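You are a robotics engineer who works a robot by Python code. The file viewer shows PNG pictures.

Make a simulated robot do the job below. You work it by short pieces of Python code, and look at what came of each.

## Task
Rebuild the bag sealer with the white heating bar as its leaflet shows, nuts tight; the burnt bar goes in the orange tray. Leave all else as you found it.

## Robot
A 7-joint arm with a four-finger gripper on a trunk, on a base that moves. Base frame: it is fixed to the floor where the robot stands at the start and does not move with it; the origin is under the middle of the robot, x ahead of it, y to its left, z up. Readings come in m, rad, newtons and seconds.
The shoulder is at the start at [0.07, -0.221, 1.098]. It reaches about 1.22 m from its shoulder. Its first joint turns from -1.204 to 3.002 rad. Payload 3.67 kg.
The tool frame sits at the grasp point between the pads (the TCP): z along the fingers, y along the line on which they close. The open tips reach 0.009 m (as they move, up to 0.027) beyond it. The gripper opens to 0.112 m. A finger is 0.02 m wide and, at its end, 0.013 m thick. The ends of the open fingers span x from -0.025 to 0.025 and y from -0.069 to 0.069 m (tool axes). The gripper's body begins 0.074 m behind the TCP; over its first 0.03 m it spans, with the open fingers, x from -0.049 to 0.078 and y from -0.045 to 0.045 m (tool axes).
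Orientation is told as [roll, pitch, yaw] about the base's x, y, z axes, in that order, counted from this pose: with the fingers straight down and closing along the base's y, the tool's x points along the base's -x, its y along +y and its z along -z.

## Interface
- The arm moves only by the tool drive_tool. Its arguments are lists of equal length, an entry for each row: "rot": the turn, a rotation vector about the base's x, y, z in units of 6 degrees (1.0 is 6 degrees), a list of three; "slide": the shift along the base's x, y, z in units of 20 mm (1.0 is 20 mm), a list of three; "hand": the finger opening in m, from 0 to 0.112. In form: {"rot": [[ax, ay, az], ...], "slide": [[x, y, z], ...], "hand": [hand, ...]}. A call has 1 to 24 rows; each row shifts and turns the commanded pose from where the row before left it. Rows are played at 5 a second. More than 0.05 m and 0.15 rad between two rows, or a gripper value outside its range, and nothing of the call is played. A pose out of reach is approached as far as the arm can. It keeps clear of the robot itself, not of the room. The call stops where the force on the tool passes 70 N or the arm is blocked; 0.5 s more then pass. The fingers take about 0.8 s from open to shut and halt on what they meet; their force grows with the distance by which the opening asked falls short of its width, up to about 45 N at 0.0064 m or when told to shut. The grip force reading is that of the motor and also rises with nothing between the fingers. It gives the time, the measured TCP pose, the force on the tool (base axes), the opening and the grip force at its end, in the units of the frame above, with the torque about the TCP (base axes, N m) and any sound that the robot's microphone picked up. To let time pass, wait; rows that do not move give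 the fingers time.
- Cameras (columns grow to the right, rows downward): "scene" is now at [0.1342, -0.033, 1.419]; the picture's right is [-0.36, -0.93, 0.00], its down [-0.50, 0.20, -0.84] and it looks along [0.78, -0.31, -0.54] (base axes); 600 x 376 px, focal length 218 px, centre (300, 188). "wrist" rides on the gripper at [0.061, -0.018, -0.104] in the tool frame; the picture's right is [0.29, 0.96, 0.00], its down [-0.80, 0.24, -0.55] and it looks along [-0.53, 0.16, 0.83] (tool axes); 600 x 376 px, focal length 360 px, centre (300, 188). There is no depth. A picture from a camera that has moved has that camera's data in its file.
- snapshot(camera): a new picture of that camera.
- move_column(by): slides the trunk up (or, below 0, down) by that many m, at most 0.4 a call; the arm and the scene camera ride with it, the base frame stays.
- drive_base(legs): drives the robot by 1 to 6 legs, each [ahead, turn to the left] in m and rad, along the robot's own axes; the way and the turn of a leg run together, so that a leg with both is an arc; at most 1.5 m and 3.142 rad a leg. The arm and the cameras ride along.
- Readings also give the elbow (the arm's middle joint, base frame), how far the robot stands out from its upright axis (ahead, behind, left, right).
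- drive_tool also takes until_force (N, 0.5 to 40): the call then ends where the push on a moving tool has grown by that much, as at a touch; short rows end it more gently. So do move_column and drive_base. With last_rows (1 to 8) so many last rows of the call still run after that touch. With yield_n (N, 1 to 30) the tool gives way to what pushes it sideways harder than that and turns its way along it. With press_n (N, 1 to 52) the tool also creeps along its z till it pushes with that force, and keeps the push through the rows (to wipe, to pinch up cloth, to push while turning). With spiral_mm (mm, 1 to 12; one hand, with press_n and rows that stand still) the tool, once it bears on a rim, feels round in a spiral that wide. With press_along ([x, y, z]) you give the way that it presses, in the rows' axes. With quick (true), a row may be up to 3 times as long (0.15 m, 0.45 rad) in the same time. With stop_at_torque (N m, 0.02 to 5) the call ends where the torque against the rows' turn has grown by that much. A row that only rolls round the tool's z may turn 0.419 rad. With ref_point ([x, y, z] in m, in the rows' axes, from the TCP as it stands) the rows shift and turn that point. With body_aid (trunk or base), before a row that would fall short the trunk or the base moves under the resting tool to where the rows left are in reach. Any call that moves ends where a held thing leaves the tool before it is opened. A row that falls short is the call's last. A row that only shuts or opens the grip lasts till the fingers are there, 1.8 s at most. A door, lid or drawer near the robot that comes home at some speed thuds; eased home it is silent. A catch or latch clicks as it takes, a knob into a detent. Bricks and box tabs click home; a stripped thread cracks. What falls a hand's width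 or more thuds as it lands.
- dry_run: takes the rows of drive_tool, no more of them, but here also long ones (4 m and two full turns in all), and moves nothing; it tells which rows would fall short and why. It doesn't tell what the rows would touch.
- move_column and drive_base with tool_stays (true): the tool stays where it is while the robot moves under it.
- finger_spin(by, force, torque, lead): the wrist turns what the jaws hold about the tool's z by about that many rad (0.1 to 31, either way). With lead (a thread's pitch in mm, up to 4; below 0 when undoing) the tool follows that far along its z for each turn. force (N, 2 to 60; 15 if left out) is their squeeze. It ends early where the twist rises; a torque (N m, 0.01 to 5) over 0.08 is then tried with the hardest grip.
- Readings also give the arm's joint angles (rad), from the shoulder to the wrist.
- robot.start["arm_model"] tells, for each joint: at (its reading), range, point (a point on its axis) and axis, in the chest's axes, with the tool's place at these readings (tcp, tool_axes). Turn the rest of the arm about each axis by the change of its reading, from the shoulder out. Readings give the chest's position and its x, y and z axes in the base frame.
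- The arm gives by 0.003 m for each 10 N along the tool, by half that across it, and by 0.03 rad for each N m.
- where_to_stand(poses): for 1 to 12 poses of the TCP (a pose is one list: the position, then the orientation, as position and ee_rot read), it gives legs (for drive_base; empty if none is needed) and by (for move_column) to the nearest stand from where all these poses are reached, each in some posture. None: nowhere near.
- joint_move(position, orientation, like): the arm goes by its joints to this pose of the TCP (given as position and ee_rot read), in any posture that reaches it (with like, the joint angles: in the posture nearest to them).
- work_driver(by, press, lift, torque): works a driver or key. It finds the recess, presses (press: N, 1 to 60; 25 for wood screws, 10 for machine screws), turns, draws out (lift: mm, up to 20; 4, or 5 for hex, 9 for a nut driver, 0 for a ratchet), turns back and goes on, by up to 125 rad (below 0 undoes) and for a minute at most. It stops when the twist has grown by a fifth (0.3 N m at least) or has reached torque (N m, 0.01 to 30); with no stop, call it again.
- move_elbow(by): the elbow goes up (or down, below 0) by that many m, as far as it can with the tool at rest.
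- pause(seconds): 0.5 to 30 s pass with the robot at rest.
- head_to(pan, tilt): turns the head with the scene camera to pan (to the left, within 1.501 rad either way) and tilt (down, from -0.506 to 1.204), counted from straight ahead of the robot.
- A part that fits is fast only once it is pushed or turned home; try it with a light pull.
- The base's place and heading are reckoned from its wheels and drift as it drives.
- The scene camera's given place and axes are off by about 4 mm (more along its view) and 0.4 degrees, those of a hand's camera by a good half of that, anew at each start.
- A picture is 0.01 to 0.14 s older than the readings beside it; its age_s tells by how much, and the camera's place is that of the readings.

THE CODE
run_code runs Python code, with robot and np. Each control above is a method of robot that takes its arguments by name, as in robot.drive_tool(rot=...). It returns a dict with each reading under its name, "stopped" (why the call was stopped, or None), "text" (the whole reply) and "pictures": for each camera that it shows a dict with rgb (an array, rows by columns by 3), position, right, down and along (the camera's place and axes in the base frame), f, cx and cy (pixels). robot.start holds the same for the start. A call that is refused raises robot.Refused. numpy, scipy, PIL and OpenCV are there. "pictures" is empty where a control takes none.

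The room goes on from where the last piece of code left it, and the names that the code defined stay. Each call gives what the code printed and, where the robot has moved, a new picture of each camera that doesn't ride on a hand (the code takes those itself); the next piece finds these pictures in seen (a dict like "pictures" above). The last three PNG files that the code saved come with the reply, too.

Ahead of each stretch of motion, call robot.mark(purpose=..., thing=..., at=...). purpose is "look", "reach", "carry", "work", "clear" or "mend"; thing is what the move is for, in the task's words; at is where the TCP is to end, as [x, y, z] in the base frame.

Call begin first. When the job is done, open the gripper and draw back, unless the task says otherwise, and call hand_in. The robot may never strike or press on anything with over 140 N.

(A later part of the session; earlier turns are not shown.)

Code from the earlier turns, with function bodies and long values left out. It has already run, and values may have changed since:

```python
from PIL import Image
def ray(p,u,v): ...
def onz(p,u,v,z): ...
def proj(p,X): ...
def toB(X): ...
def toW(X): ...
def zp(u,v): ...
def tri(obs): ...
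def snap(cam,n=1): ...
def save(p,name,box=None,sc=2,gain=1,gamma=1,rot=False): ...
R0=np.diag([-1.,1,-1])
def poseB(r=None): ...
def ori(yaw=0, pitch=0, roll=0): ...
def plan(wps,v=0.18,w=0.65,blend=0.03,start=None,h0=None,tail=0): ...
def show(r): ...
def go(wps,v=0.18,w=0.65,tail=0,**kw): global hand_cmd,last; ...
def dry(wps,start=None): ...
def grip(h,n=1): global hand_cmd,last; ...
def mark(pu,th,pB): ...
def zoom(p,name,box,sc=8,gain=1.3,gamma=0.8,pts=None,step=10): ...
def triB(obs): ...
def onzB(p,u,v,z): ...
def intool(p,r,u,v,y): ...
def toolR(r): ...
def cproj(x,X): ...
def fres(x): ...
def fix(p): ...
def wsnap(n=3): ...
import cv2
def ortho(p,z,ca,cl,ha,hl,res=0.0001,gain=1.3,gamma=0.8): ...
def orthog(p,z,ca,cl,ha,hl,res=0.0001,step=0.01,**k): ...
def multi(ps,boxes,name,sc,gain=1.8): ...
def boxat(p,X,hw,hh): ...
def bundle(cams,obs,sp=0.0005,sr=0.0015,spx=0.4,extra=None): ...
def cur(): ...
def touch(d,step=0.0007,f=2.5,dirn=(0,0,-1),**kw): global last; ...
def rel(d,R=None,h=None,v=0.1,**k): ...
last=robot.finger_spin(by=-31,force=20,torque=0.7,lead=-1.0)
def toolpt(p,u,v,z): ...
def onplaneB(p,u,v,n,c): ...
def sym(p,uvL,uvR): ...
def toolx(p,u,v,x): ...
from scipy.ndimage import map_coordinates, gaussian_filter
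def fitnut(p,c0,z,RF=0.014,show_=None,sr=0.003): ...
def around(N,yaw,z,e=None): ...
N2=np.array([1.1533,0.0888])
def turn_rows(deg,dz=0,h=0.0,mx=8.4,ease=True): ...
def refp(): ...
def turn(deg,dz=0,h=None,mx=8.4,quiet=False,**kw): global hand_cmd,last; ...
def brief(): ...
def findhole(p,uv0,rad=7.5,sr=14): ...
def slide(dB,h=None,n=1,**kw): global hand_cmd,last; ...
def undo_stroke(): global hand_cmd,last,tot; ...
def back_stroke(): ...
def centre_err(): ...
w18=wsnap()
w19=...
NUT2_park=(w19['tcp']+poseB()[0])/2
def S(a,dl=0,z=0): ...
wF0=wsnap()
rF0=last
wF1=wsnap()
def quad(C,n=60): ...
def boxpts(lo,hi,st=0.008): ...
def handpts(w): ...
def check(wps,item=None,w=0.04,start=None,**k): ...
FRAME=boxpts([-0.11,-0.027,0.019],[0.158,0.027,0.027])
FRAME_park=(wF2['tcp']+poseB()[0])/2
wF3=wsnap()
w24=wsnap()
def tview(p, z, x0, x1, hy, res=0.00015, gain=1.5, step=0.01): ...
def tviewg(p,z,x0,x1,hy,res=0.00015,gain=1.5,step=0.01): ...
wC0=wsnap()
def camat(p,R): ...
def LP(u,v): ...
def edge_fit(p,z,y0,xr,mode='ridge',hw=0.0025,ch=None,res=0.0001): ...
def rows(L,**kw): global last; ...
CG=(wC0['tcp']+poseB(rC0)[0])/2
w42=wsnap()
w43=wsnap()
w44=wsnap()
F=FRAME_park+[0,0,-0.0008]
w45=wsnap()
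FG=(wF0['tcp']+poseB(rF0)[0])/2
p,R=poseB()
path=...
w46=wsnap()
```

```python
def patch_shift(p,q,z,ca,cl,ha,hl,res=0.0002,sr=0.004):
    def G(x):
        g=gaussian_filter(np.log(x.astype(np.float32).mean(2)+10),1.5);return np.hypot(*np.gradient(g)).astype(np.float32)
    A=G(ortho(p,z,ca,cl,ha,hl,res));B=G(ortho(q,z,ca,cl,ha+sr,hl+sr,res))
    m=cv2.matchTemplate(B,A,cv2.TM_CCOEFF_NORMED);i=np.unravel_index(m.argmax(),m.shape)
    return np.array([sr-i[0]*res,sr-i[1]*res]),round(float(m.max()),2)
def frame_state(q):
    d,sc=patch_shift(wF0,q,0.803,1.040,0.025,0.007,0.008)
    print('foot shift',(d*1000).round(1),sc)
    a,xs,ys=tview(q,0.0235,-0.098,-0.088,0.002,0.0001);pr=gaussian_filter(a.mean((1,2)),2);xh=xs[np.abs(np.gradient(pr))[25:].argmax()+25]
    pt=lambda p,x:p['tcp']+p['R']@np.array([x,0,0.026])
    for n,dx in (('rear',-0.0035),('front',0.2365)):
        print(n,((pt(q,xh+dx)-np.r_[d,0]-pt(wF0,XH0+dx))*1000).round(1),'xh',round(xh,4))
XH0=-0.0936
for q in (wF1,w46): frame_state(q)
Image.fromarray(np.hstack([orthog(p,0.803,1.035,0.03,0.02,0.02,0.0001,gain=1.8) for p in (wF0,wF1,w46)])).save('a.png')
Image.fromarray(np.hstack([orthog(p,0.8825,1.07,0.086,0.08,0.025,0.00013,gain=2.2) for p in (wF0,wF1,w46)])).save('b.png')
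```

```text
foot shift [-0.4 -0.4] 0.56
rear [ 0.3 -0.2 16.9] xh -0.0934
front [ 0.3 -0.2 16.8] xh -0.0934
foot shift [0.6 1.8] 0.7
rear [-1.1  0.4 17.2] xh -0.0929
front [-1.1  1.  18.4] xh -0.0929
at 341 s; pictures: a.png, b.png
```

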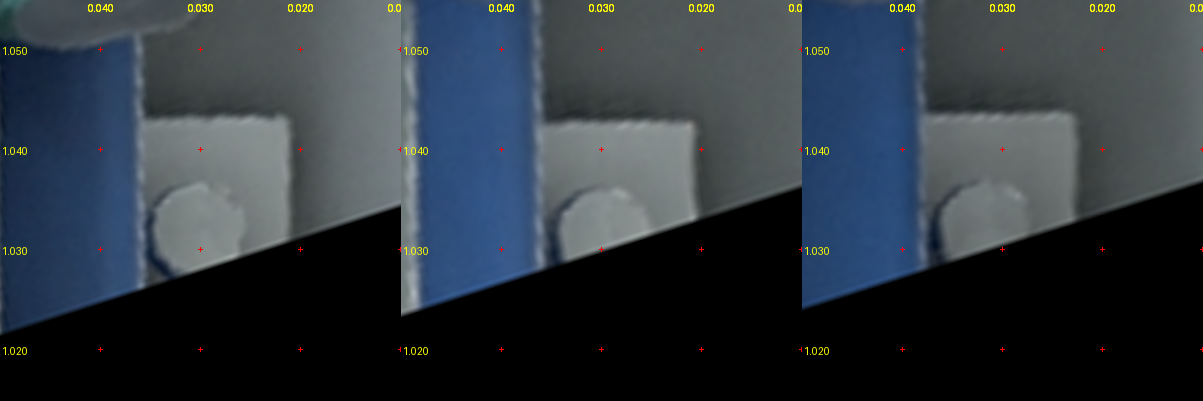

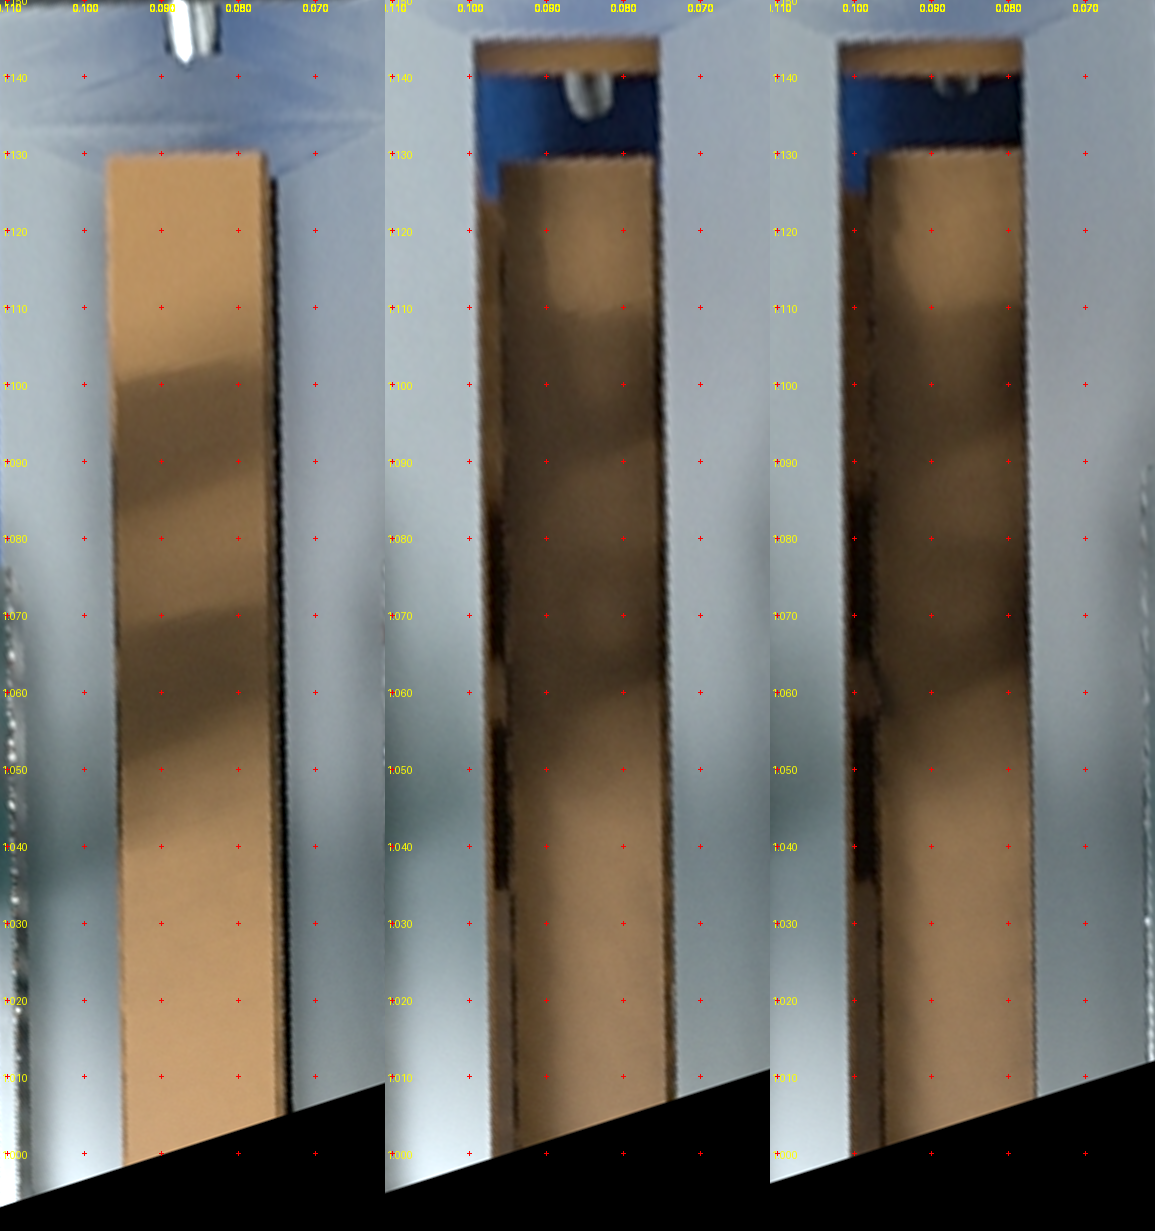

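```python
rows([([0,0,0.0015],[-0.15,-0.25,0.05]),([0.0009,-0.0005,0.0003],),([0,0,0],),([0,0,0],)])
w47=wsnap();frame_state(w47)
Image.fromarray(np.hstack([tviewg(p,0.0235,-0.11,0.055,0.045,0.00014,gain=1.8) for p in (wF1,w47)])).save('a.png')
```

```text
t 342.3 pB [1.0545 0.0872 0.917 ] rpy [-0.06  0.34  0.97] F [-4.8  1.4 -2.2] T [-0.    0.2   0.04] grip 0.0538 44.5 stop None
  q [2.56, -0.22, 0.443, 1.895, -0.119, -0.642, 0.576] elbow [ 0.79 -0.08  1.5 ] {'mean force': [-3.9, 2.02, -2.16], "joints allow a turn about the tool's z of": [0.0, -4.363]}
foot shift [0.6 1.6] 0.72
rear [-1.1  0.4 17.7] xh -0.0929
front [-1.   0.8 18.9] xh -0.0929
at 342 s; pictures: scene, a.png
```

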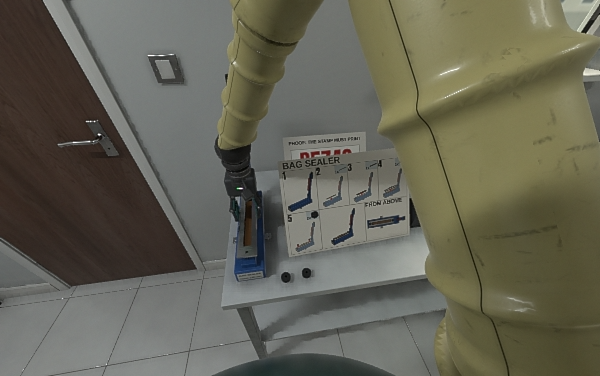

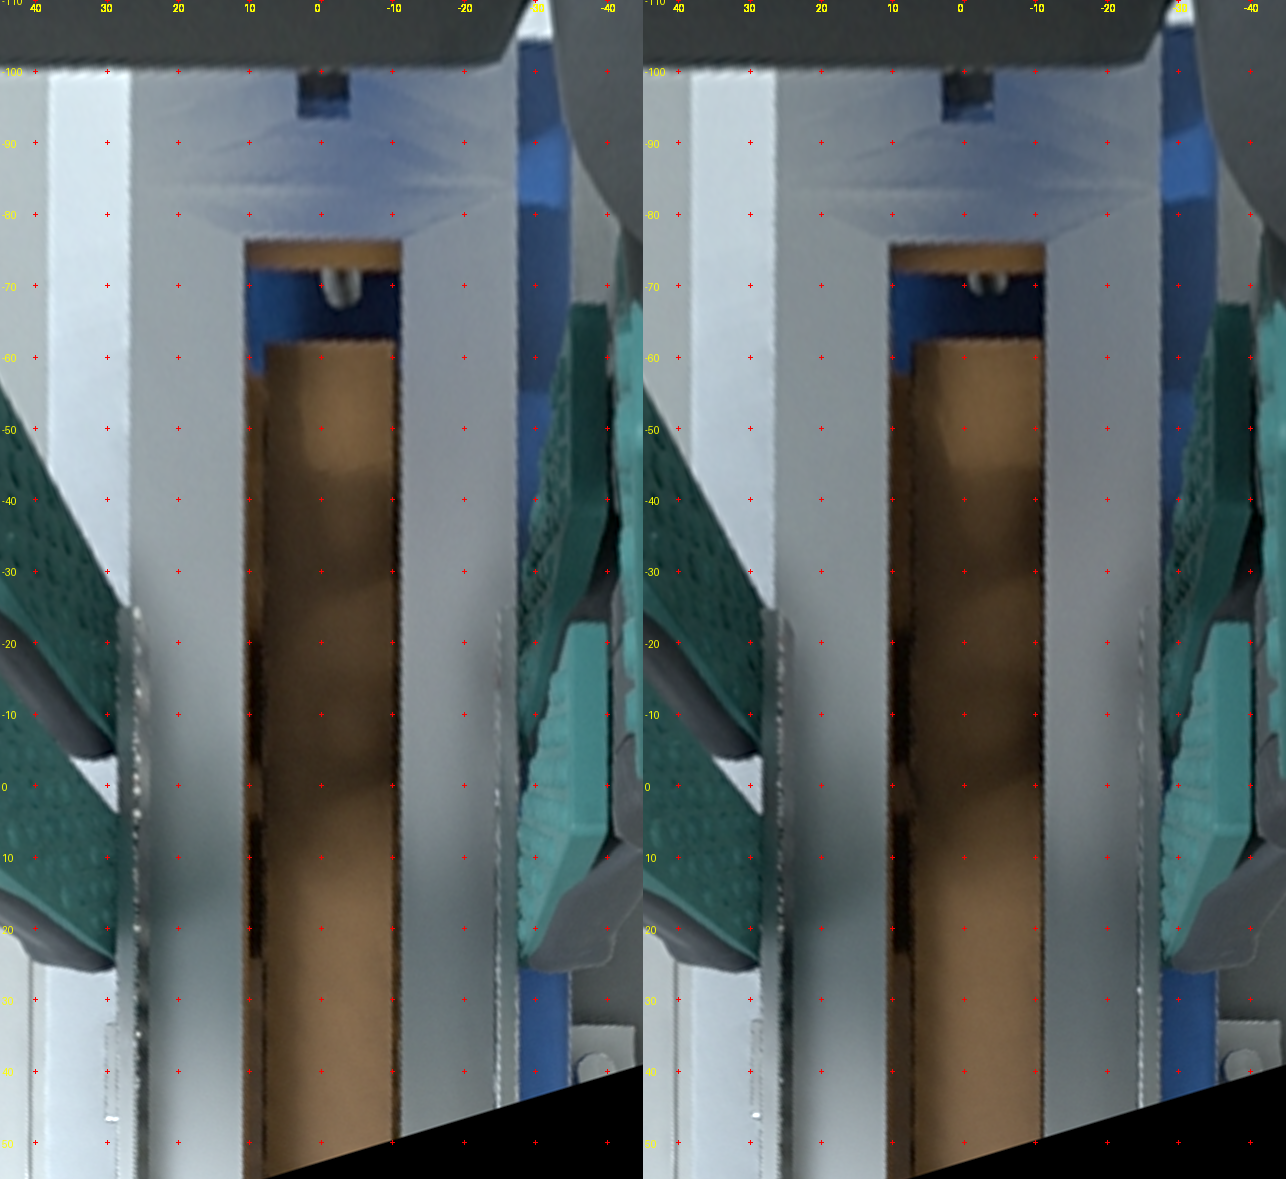

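```python
rp=toW(poseB()[1]@R0@np.array([-0.0965,0,0.026])).tolist()
rows([([-0.0005,0.0002,-0.0004],[0,-0.25,0.05]),([0,0,-0.0004],[0,-0.25,0.05])]+[([0,0,-0.0008],)]*5,until_force=8,ref_point=rp)
w48=wsnap();frame_state(w48)
Image.fromarray(np.hstack([tviewg(p,0.0235,-0.11,0.055,0.045,0.00014,gain=1.8) for p in (wF0,w48)])).save('a.png')
save(snap('scene',3),'c.png',(225,210,280,285),14,1.5)
```

```text
t 344.0 pB [1.0531 0.0873 0.9135] rpy [-0.29 -0.57  1.03] F [-2.1 -0.7 -0.5] T [-0.03  0.01  0.04] grip 0.0538 44.9 stop None
  q [2.564, -0.23, 0.442, 1.904, -0.12, -0.62, 0.579] elbow [ 0.79 -0.08  1.5 ] {"joints allow a turn about the tool's z of": [0.0, -4.363]}
foot shift [0.4 1. ] 0.53
rear [-1.1  0.1 13.2] xh -0.0925
front [-1.1  0.3 10.6] xh -0.0925
at 344 s; pictures: scene, a.png, c.png
```

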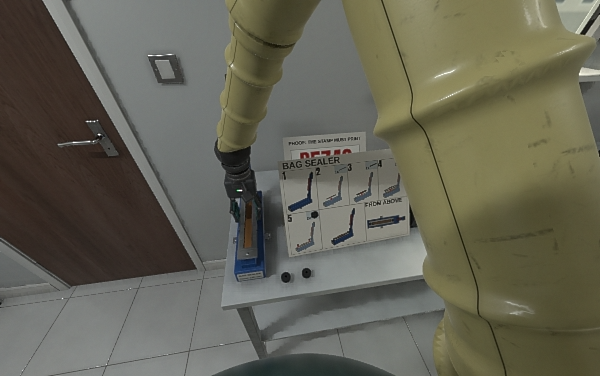

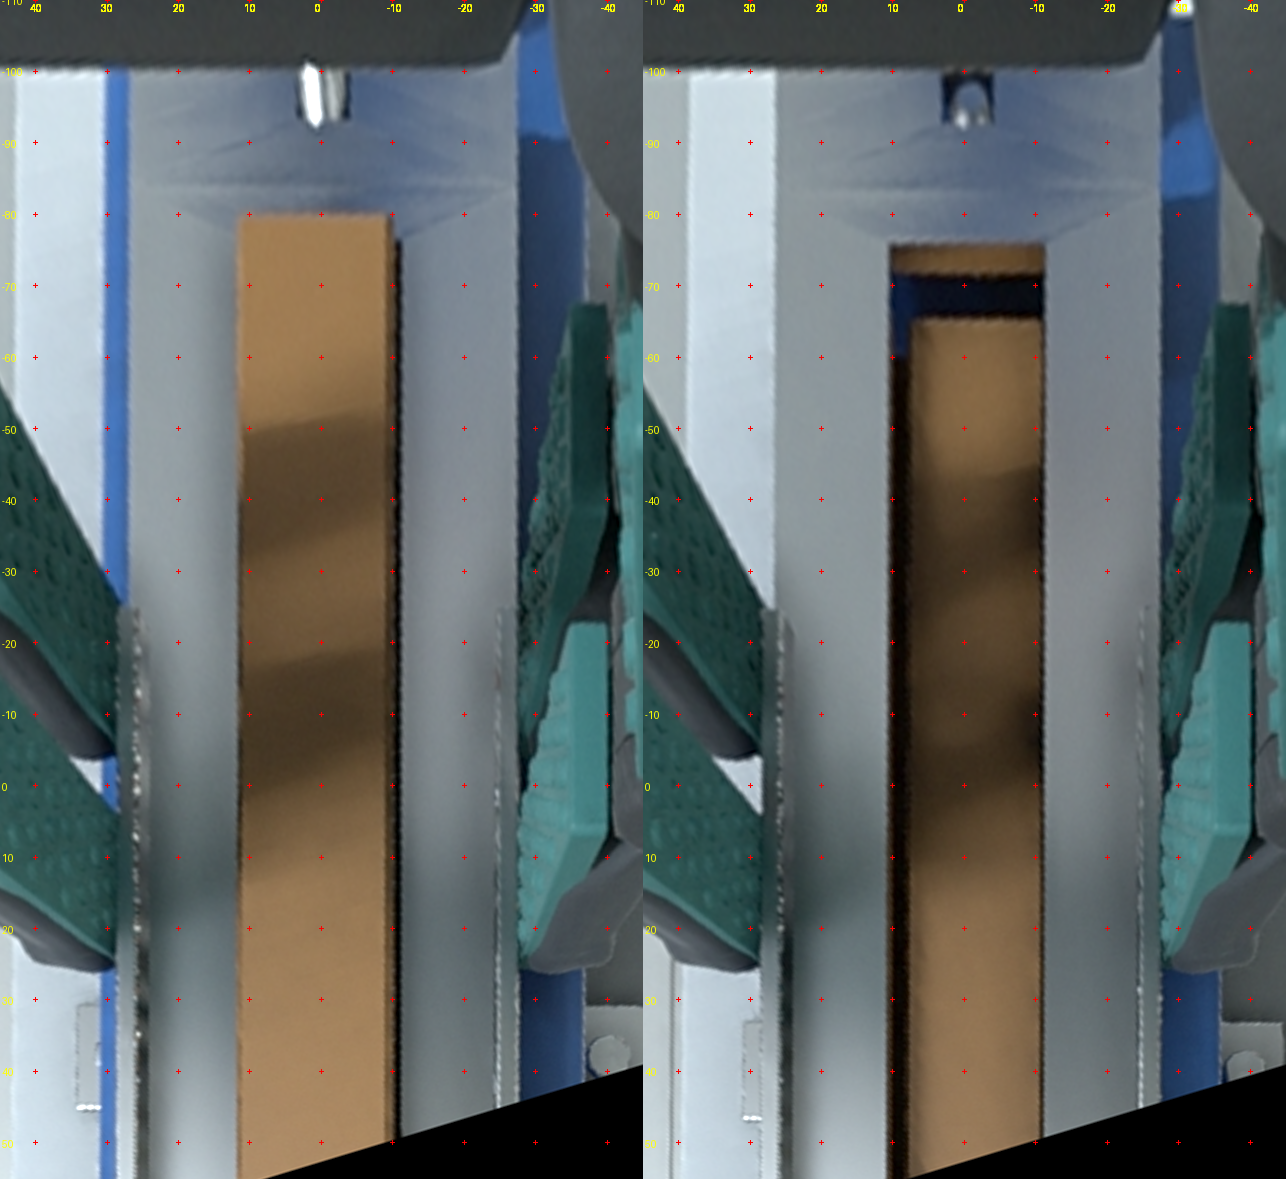

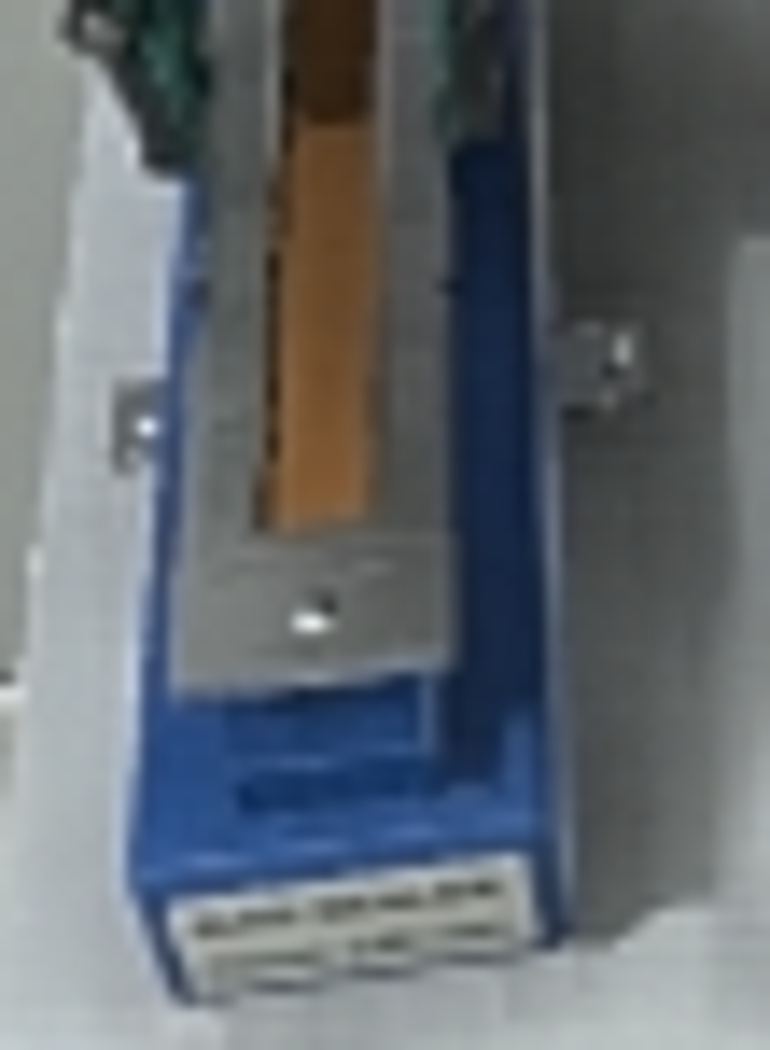

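```python
rows([([-0.0002,-0.0002,-0.001],[0,0.2,0])]+[([0,0,-0.001],)]*14,until_force=7)
w49=wsnap();frame_state(w49)
Image.fromarray(np.hstack([tviewg(p,0.0235,-0.11,0.055,0.045,0.00014,gain=1.8) for p in (wF0,w49)])).save('a.png')
save(snap('scene',3),'c.png',(225,210,280,285),14,1.5)
```

```text
t 347.6 pB [1.0547 0.0855 0.9003] rpy [-0.17 -0.06  0.86] F [-4.6 -0.  -1.8] T [ 0.04 -0.1   0.03] grip 0.0538 44.4 stop stopped in row 15: the force on the tool changed by as much as was asked; the commanded pose now lies on the row's line, as far along as the tool got
  q [2.541, -0.232, 0.435, 1.901, -0.119, -0.607, 0.578] elbow [ 0.8  -0.08  1.5 ] {"joints allow a turn about the tool's z of": [0.0, -4.363], 'stopped in row 15': "the force on the tool changed by as much as was asked; the commanded pose now lies on the row's line, as far along as the tool got"}
foot shift [-1.2  0. ] 0.93
rear [-0.8 -0.5  0.1] xh -0.0925
front [-0.8  0.2 -0.1] xh -0.0925
at 348 s; pictures: scene, a.png, c.png
```

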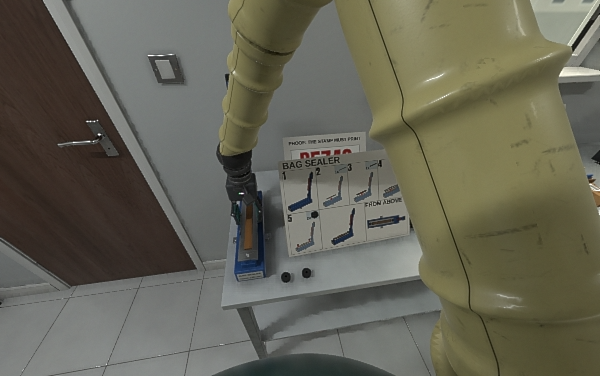

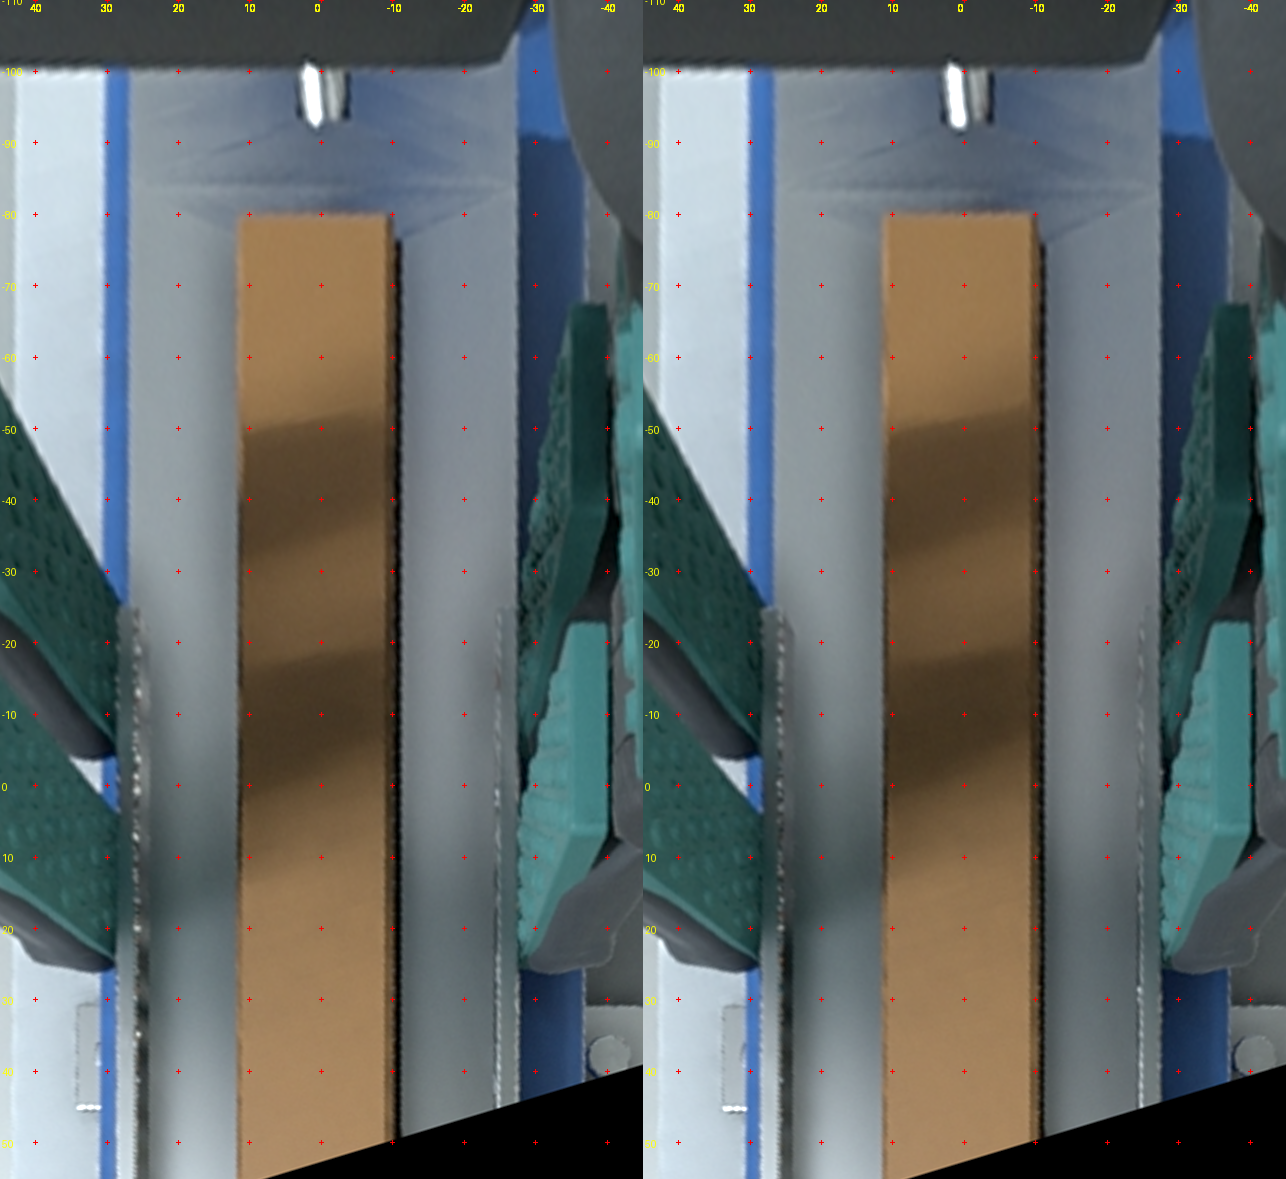

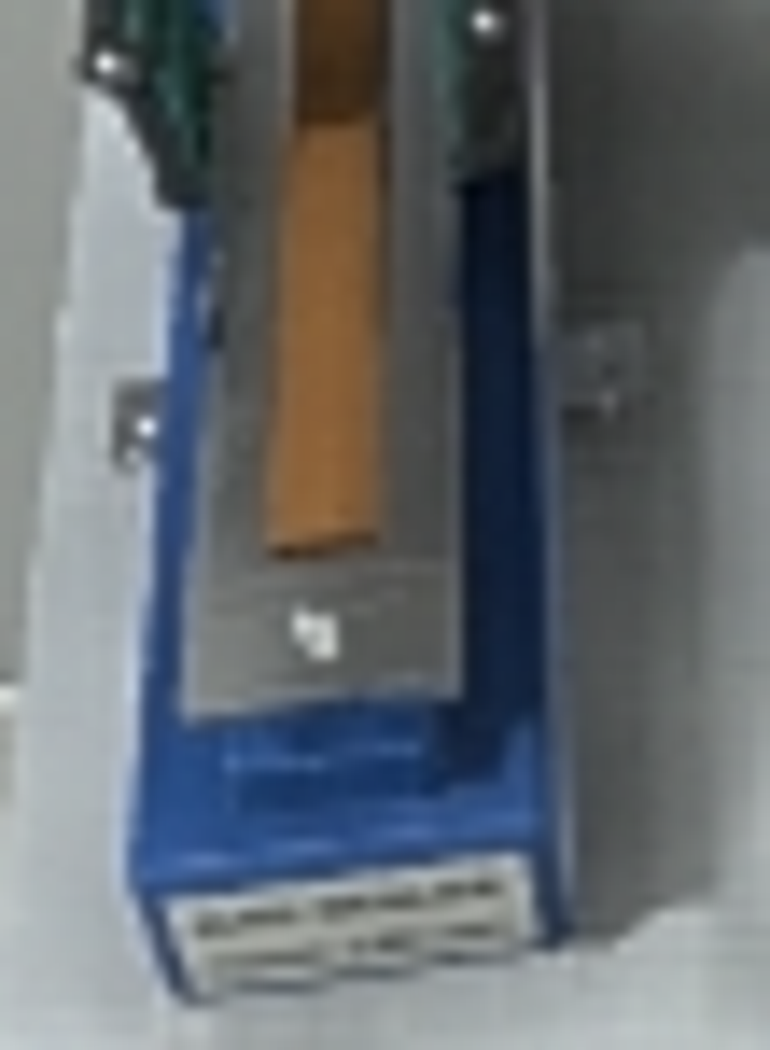

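```python
mark('clear','clamp frame',[*FG[:2],0.94])
grip(0.066)
w50=wsnap()
N=NUT2_park;p,R=poseB()
mark('reach','rear nut',N)
path=[([p[0],p[1],0.93],None,None,0.1),([1.0,0.075,0.95],6),([0.89,-0.03,0.935],32,0.045),([N[0],N[1],0.875],46,0.038),(N,46,None,0.06)]
check(path,None,0.05,v=0.2)
go(path,v=0.2)
w51=wsnap();print(w51['tcp'],N)
uv,sc=findhole(w51,(282,190),7.7);print(uv,sc,toolpt(w51,*uv,0.018));print(findhole(w18,(282,190),7.7),findhole(w19,(282,190),7.7))
c=onzB(w51,*uv,0.814);print(fitnut(w51,c[:2],0.814,RF=0.01352,show_='b.png'))
multi([w19,w51],[(200,90,400,270)]*2,'a.png',3.8,1.5)
```

```text
t 348.6 pB [1.0548 0.0853 0.9   ] rpy [-0.06 -0.06  0.86] F [-0.7  0.2 -0.9] T [0.03 0.   0.04] grip 0.0658 0.1 stop None
  q [2.541, -0.23, 0.435, 1.902, -0.119, -0.606, 0.576] elbow [ 0.8  -0.08  1.5 ] {'mean force': [-0.5, 0.19, 0.5], "joints allow a turn about the tool's z of": [0.0, -4.363]}
15 rows {('hand', 'leaf'): (0.028, 5), ('hand', 'sealer'): (0.027, 0), ('hand', 'rail'): (0.001, 0), ('hand', 'nuts'): (0.001, 14)}
t 351.9 pB [ 0.8621 -0.0884  0.8338] rpy [ 0.   -0.4  46.24] F [-0.4 -0.1  0.1] T [0.01 0.   0.02] grip 0.0391 0.1 stop None
  q [2.604, -0.098, 0.307, 2.48, -0.567, -0.134, 0.077] elbow [ 0.78 -0.15  1.53] {"joints allow a turn about the tool's z of": [2.618, -3.84]}
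[ 0.86293538 -0.08706934  0.83390002] [ 0.86187637 -0.08934761  0.8321844 ]
(np.float64(282.0), np.float64(186.25)) 1.3 [-0.01767442 -0.00040593  0.018     ]
((np.float64(281.75), np.float64(192.0)), np.float64(1.06)) ((np.float64(282.0), np.float64(192.0)), np.float64(1.24))
(array([ 0.87665429, -0.07289519]), np.float64(22.5), np.float64(2.95))
at 352 s; pictures: scene, b.png, a.png
```

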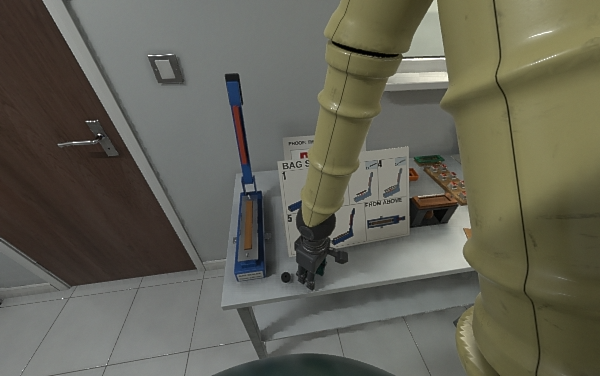

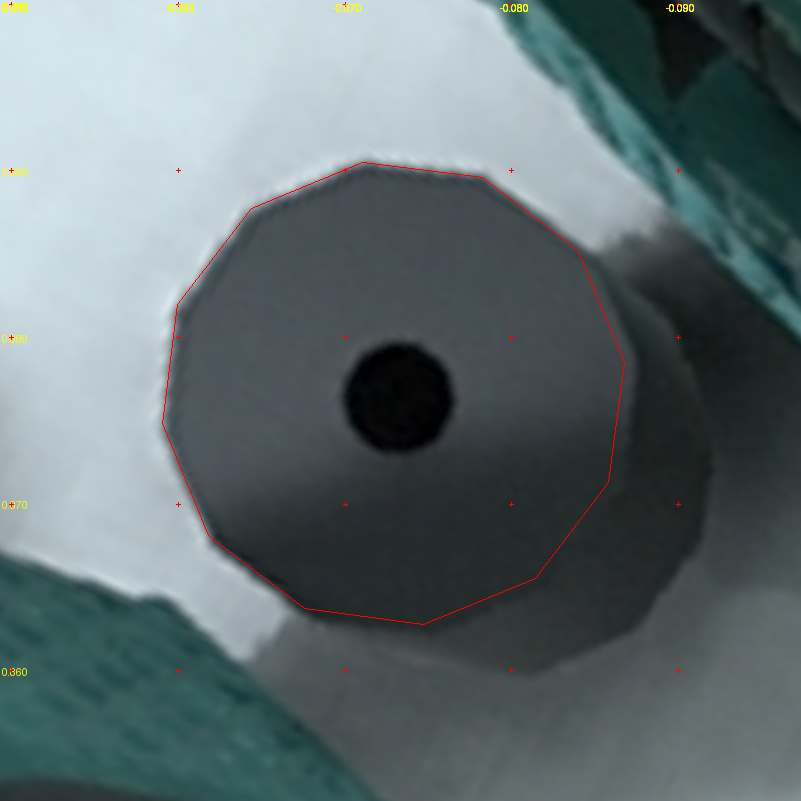

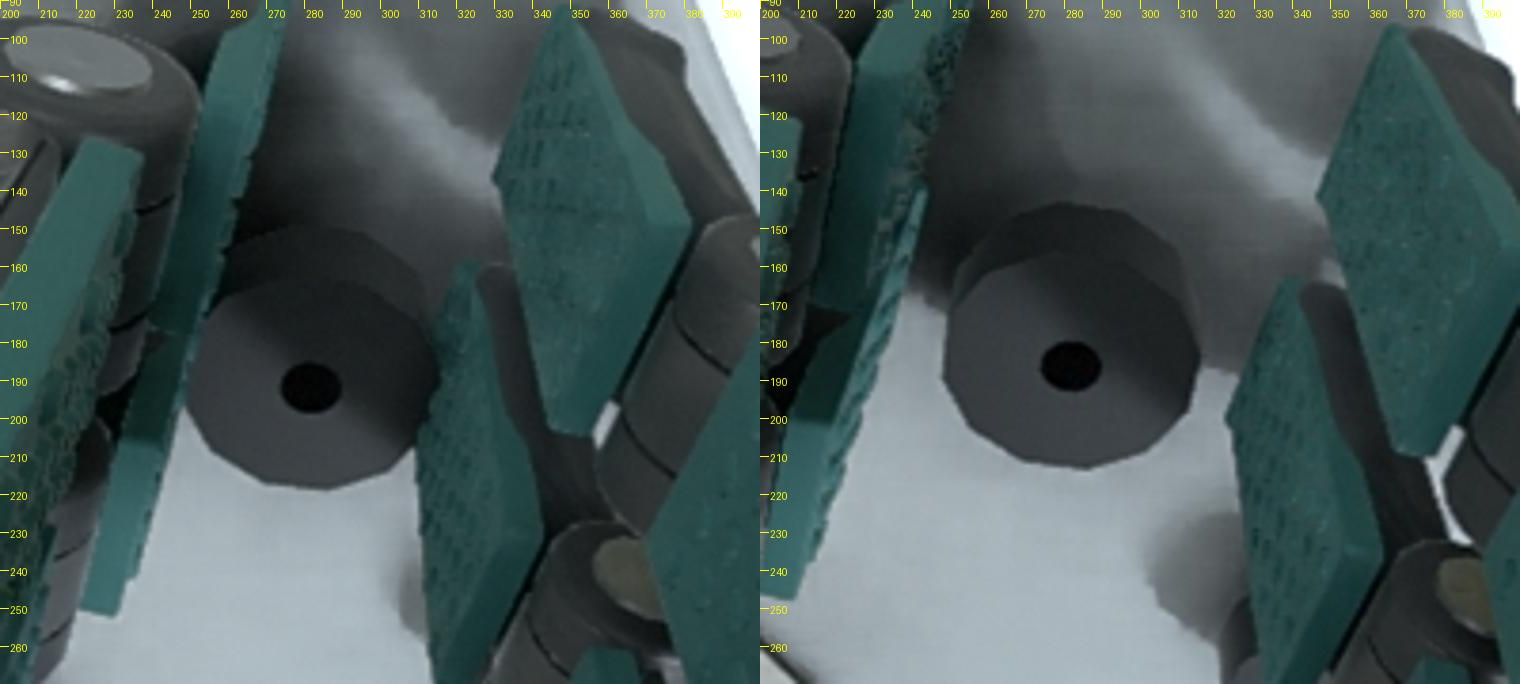

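```python
OFF=np.array([-0.0185,0,0.02])
turn(6,-0.0015,h=0.033)
grip(0.0,2)
w52=wsnap();uv,sc=findhole(w52,(282,190),7.7);print(uv,sc,toolpt(w52,*uv,0.018),w52['tcp'])
print('ref',w18['tcp'])
T=np.array([1.1383,0.0748,0.926])
mark('carry','rear nut',[*T[:2],0.9155])
p,R=poseB()
path=[([p[0],p[1],0.86],None,None,0.09),([p[0]+0.005,p[1]+0.02,0.93],48),([0.92,0.07,0.955],46),([1.115,0.078,0.95],46),(T,46,None,0.05)]
check(path,None,0.027)
go(path)
w53=wsnap();uv,sc=findhole(w53,(282,190),7.7);print(uv,sc,toolpt(w53,*uv,0.018),w53['tcp'])
multi([w18,w53],[(110,0,500,300)]*2,'a.png',2,1.6)
Image.fromarray(np.hstack([orthog(p,0.8825,1.12,0.07,0.06,0.045,0.00012,gain=1.8) for p in (w18,w53)])).save('b.png')
```

```text
t 352.7 axis [ 0.8742 -0.0756  0.8104] rpy [-0.1 -0.5 52.4] F [ 1.3 -0.3 -0.3] T [ 0.03 -0.04  0.02] g 0.0335 None 
t 353.9 pB [ 0.8629 -0.0904  0.8299] rpy [-0.06 -0.52 52.37] F [0.2 0.2 0.2] T [-0.   -0.01  0.  ] grip 0.026 44.5 stop None
  q [2.595, -0.087, 0.302, 2.478, -0.621, -0.134, 0.016] elbow [ 0.79 -0.16  1.52] {'mean force': [0.23, 0.01, -0.08], "joints allow a turn about the tool's z of": [2.793, -3.665]}
(np.float64(283.0), np.float64(191.0)) 1.35 [-0.01981407  0.00060025  0.018     ] [ 0.86340185 -0.09140337  0.83160087]
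ref [1.13817871 0.07418066 0.91634255]
19 rows {('hand', 'leaf'): (0.002, 14), ('hand', 'nuts'): (0.001, 0), ('hand', 'rail'): (0.01, 18), ('hand', 'lever'): (0.001, 17), ('hand', 'sealer'): (0.046, 18)}
t 358.2 pB [1.1397 0.0733 0.9267] rpy [-0.11 -0.06 46.01] F [ 0.3  0.9 -0.6] T [ 0.   -0.01 -0.03] grip 0.026 44.9 stop None
  q [2.396, -0.054, 0.527, 1.702, -0.445, -0.798, -0.037] elbow [ 0.86 -0.17  1.46] {"joints allow a turn about the tool's z of": [1.047, -3.491]}
(np.float64(282.75), np.float64(191.0)) 1.13 [-0.01984525  0.00050376  0.018     ] [1.14059372 0.07619677 0.92793449]
at 358 s; pictures: scene, a.png, b.png
```

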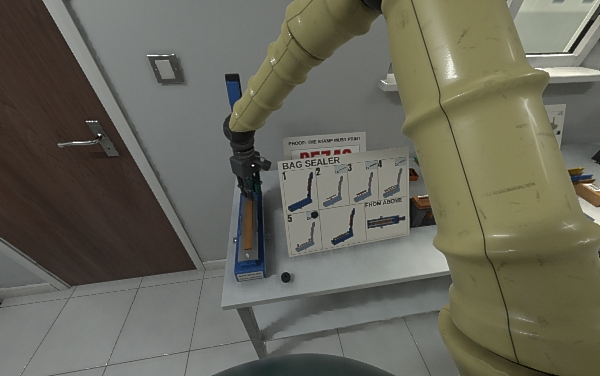

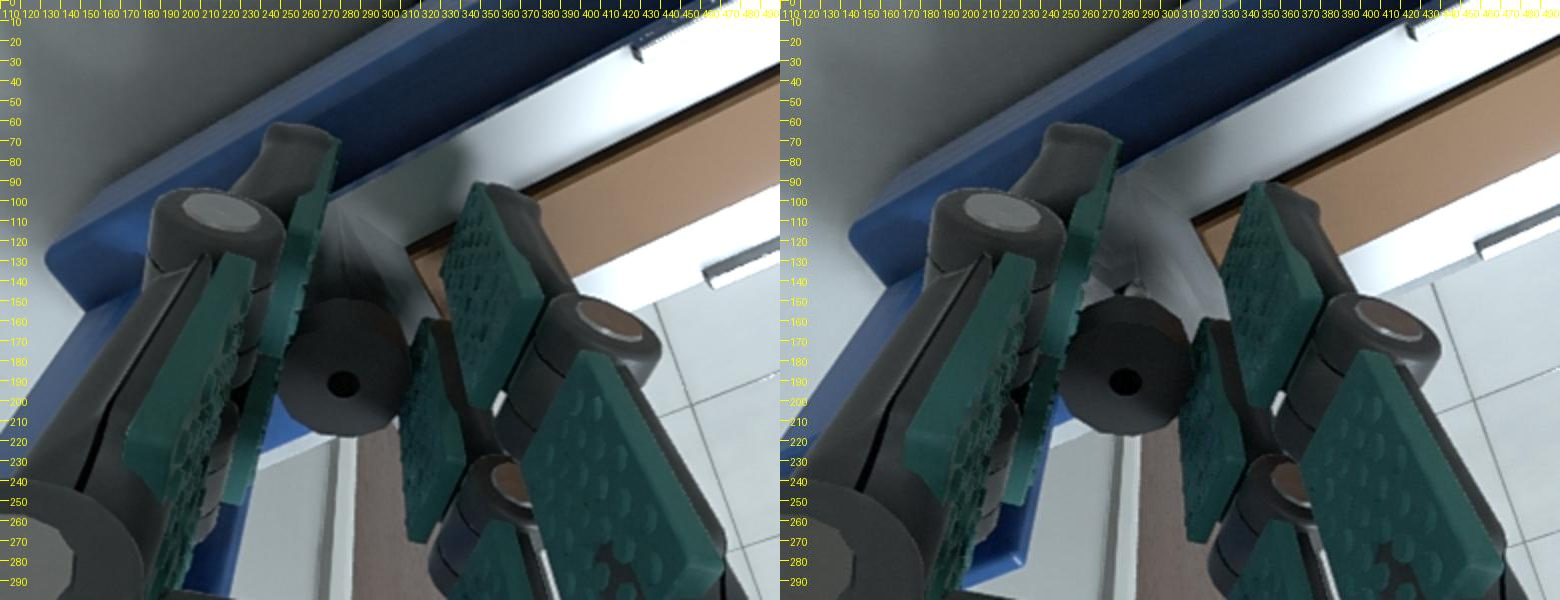

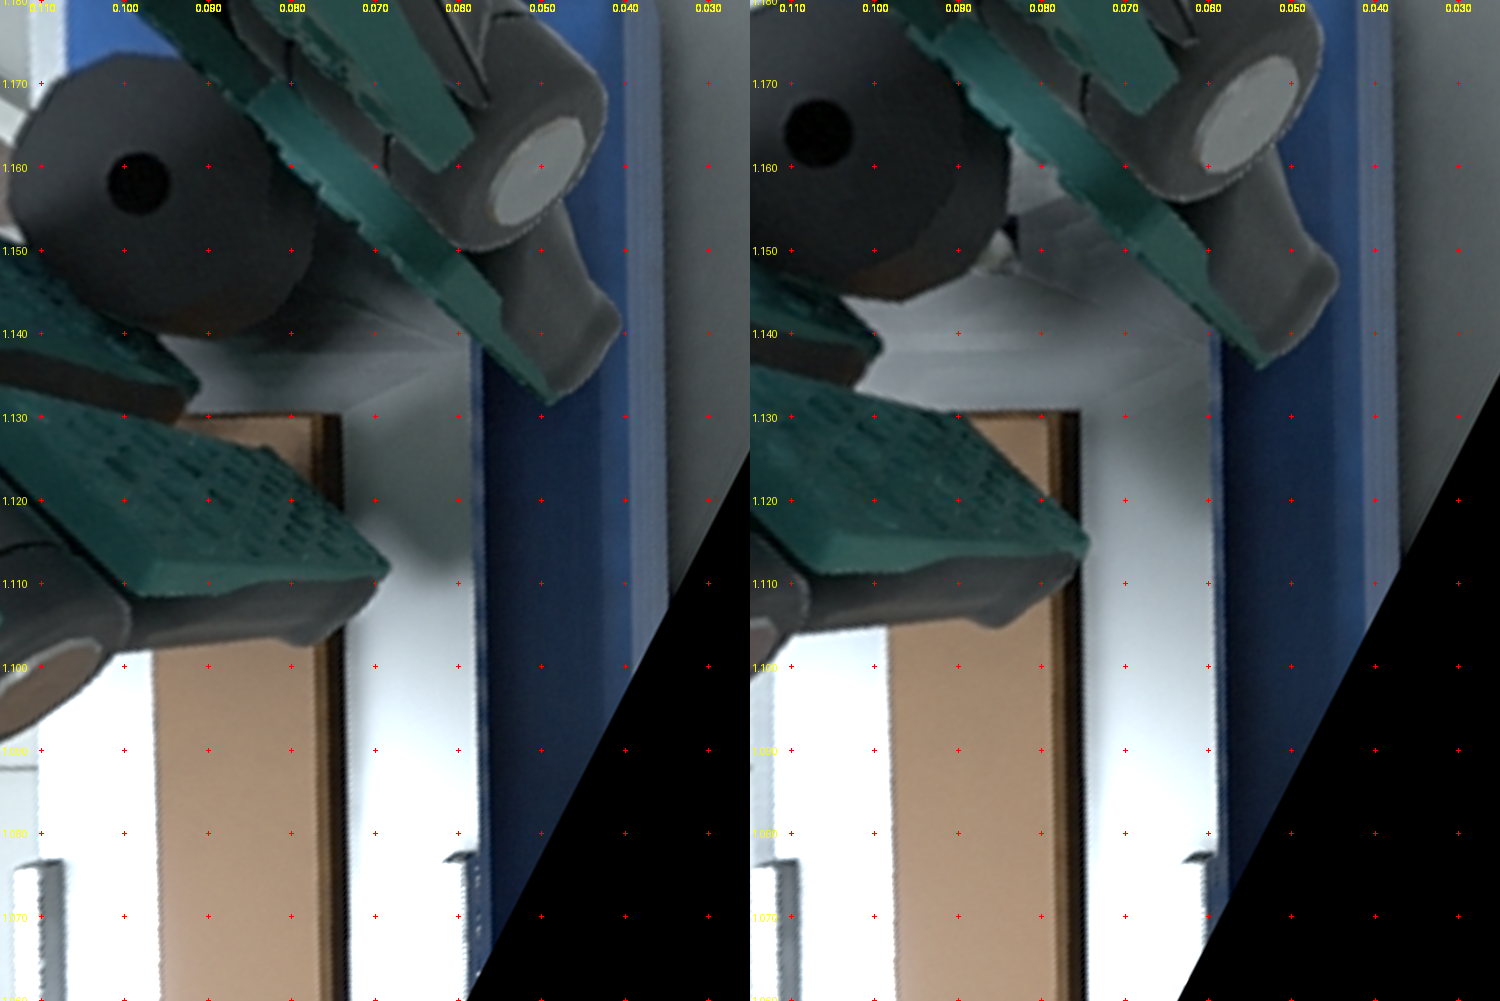

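```python
rows([([-0.0013,-0.0004,-0.001],),([0,0,-0.001],)]+[([0,0,-0.001],)]*13,until_force=4)
w54=wsnap();uv,sc=findhole(w54,(282,190),7.7);print(uv,sc,toolpt(w54,*uv,0.018),w54['tcp'])
Image.fromarray(np.hstack([tviewg(p,0.033,-0.05,0.05,0.045,0.00012,gain=1.8) for p in (w18,w54)])).save('b.png')
```

```text
t 361.8 pB [1.1379 0.0748 0.9107] rpy [ 0.   -0.34 45.72] F [3.7 1.8 0.9] T [ 0.11 -0.08 -0.04] grip 0.026 44.4 stop stopped in row 15: the force on the tool changed by as much as was asked; the commanded pose now lies on the row's line, as far along as the tool got
  q [2.384, -0.061, 0.518, 1.714, -0.449, -0.768, -0.03] elbow [ 0.87 -0.16  1.45] {"joints allow a turn about the tool's z of": [1.047, -3.491], 'stopped in row 15': "the force on the tool changed by as much as was asked; the commanded pose now lies on the row's line, as far along as the tool got"}
(np.float64(282.5), np.float64(191.0)) 0.87 [-0.0198711   0.00040235  0.018     ] [1.13893593 0.07479699 0.9121938 ]
at 362 s; pictures: scene, b.png
```

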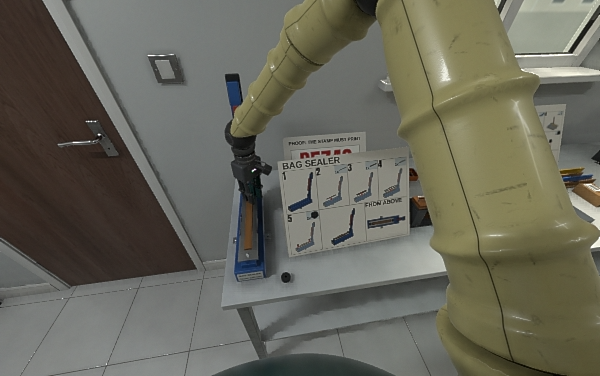

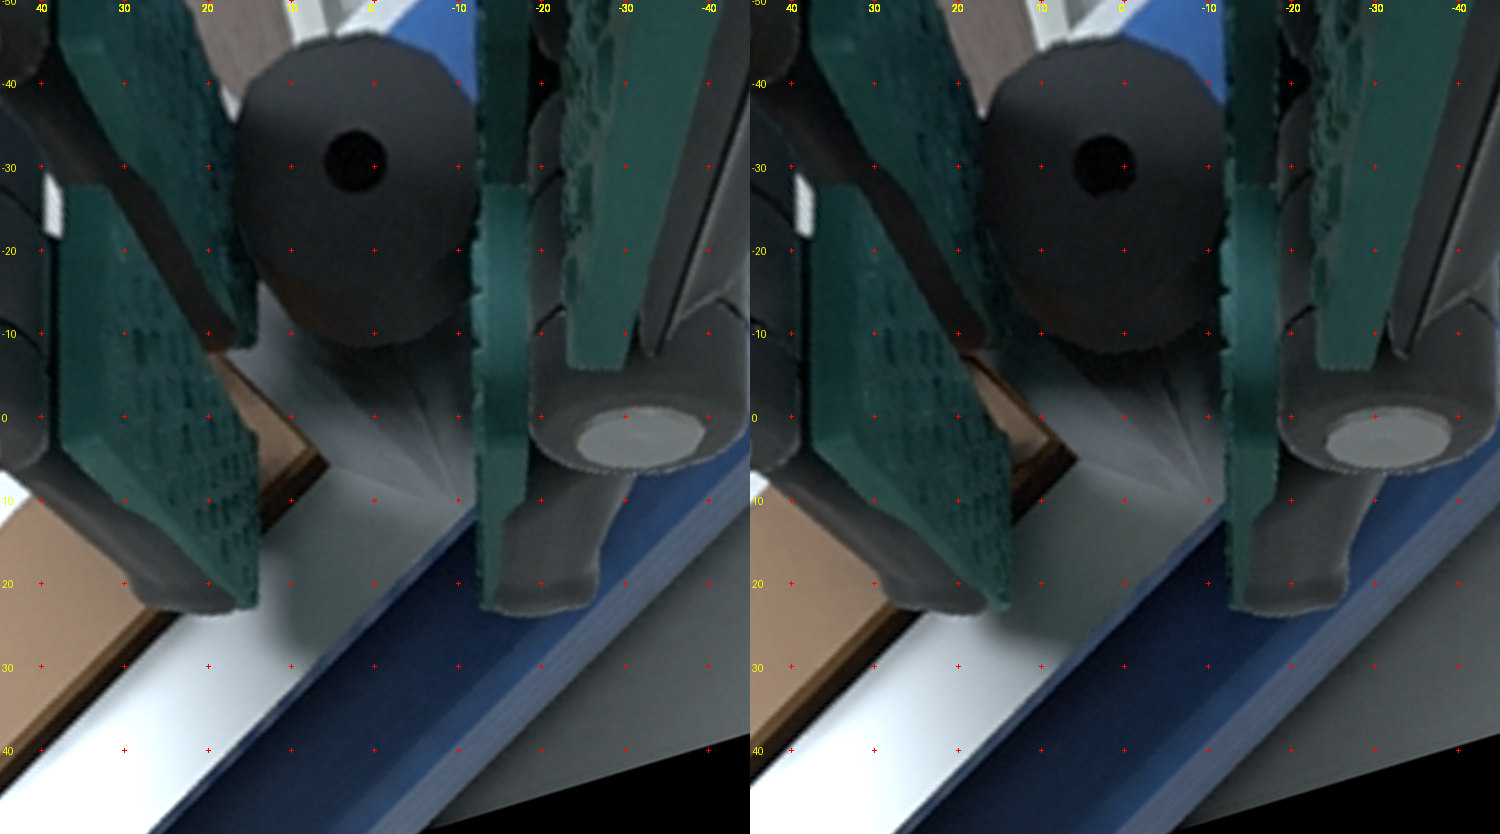

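```python
OFF=np.array([-0.018,0,0.02])
mark('work','rear nut',around(N2,-44,0.9125))
rows([([0.0004,0.0002,-0.0004],)])
turn(-90,-0.0003,mx=7,stop_at_torque=0.4)
tin=90
w55=wsnap()
if not last['stopped']:
    touch(0.003,step=0.001,f=4,dirn=(0,0,1))
w56=wsnap();print(w55['tcp'],w56['tcp'])
multi([w55,w56],[(200,90,400,270)]*2,'a.png',3.8,1.8)
```

```text
t 362.2 pB [1.1381 0.0747 0.9107] rpy [-0.   -0.23 45.72] F [-0.2  0.4  0.8] T [ 0.08 -0.03 -0.01] grip 0.026 44.8 stop None
  q [2.382, -0.061, 0.518, 1.712, -0.449, -0.771, -0.031] elbow [ 0.87 -0.16  1.45] {"joints allow a turn about the tool's z of": [1.047, -3.491]}
t 365.4 axis [1.15   0.0861 0.8919] rpy [ -0.1   0.1 -44.4] F [-1.5 -4.2 -2.2] T [ 0.02  0.01 -0.03] g 0.026 None 
t 366.6 pB [1.1372 0.0987 0.9119] rpy [ -0.11   0.17 -44.63] F [ 0.3 -1.  -0.7] T [ 0.01 -0.03 -0.06] grip 0.026 44.7 stop stopped in row 3: the force on the tool changed by as much as was asked; the commanded pose now lies on the row's line, as far along as the tool got
  q [2.45, -0.251, 0.377, 1.679, -0.082, -0.74, 1.295] elbow [ 0.83 -0.07  1.46] {"joints allow a turn about the tool's z of": [0.0, -5.061], 'stopped in row 3': "the force on the tool changed by as much as was asked; the commanded pose now lies on the row's line, as far along as the tool got"}
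[1.13779688 0.09882632 0.91220525] [1.13813876 0.09882114 0.91175892]
at 367 s; pictures: scene, a.png
```

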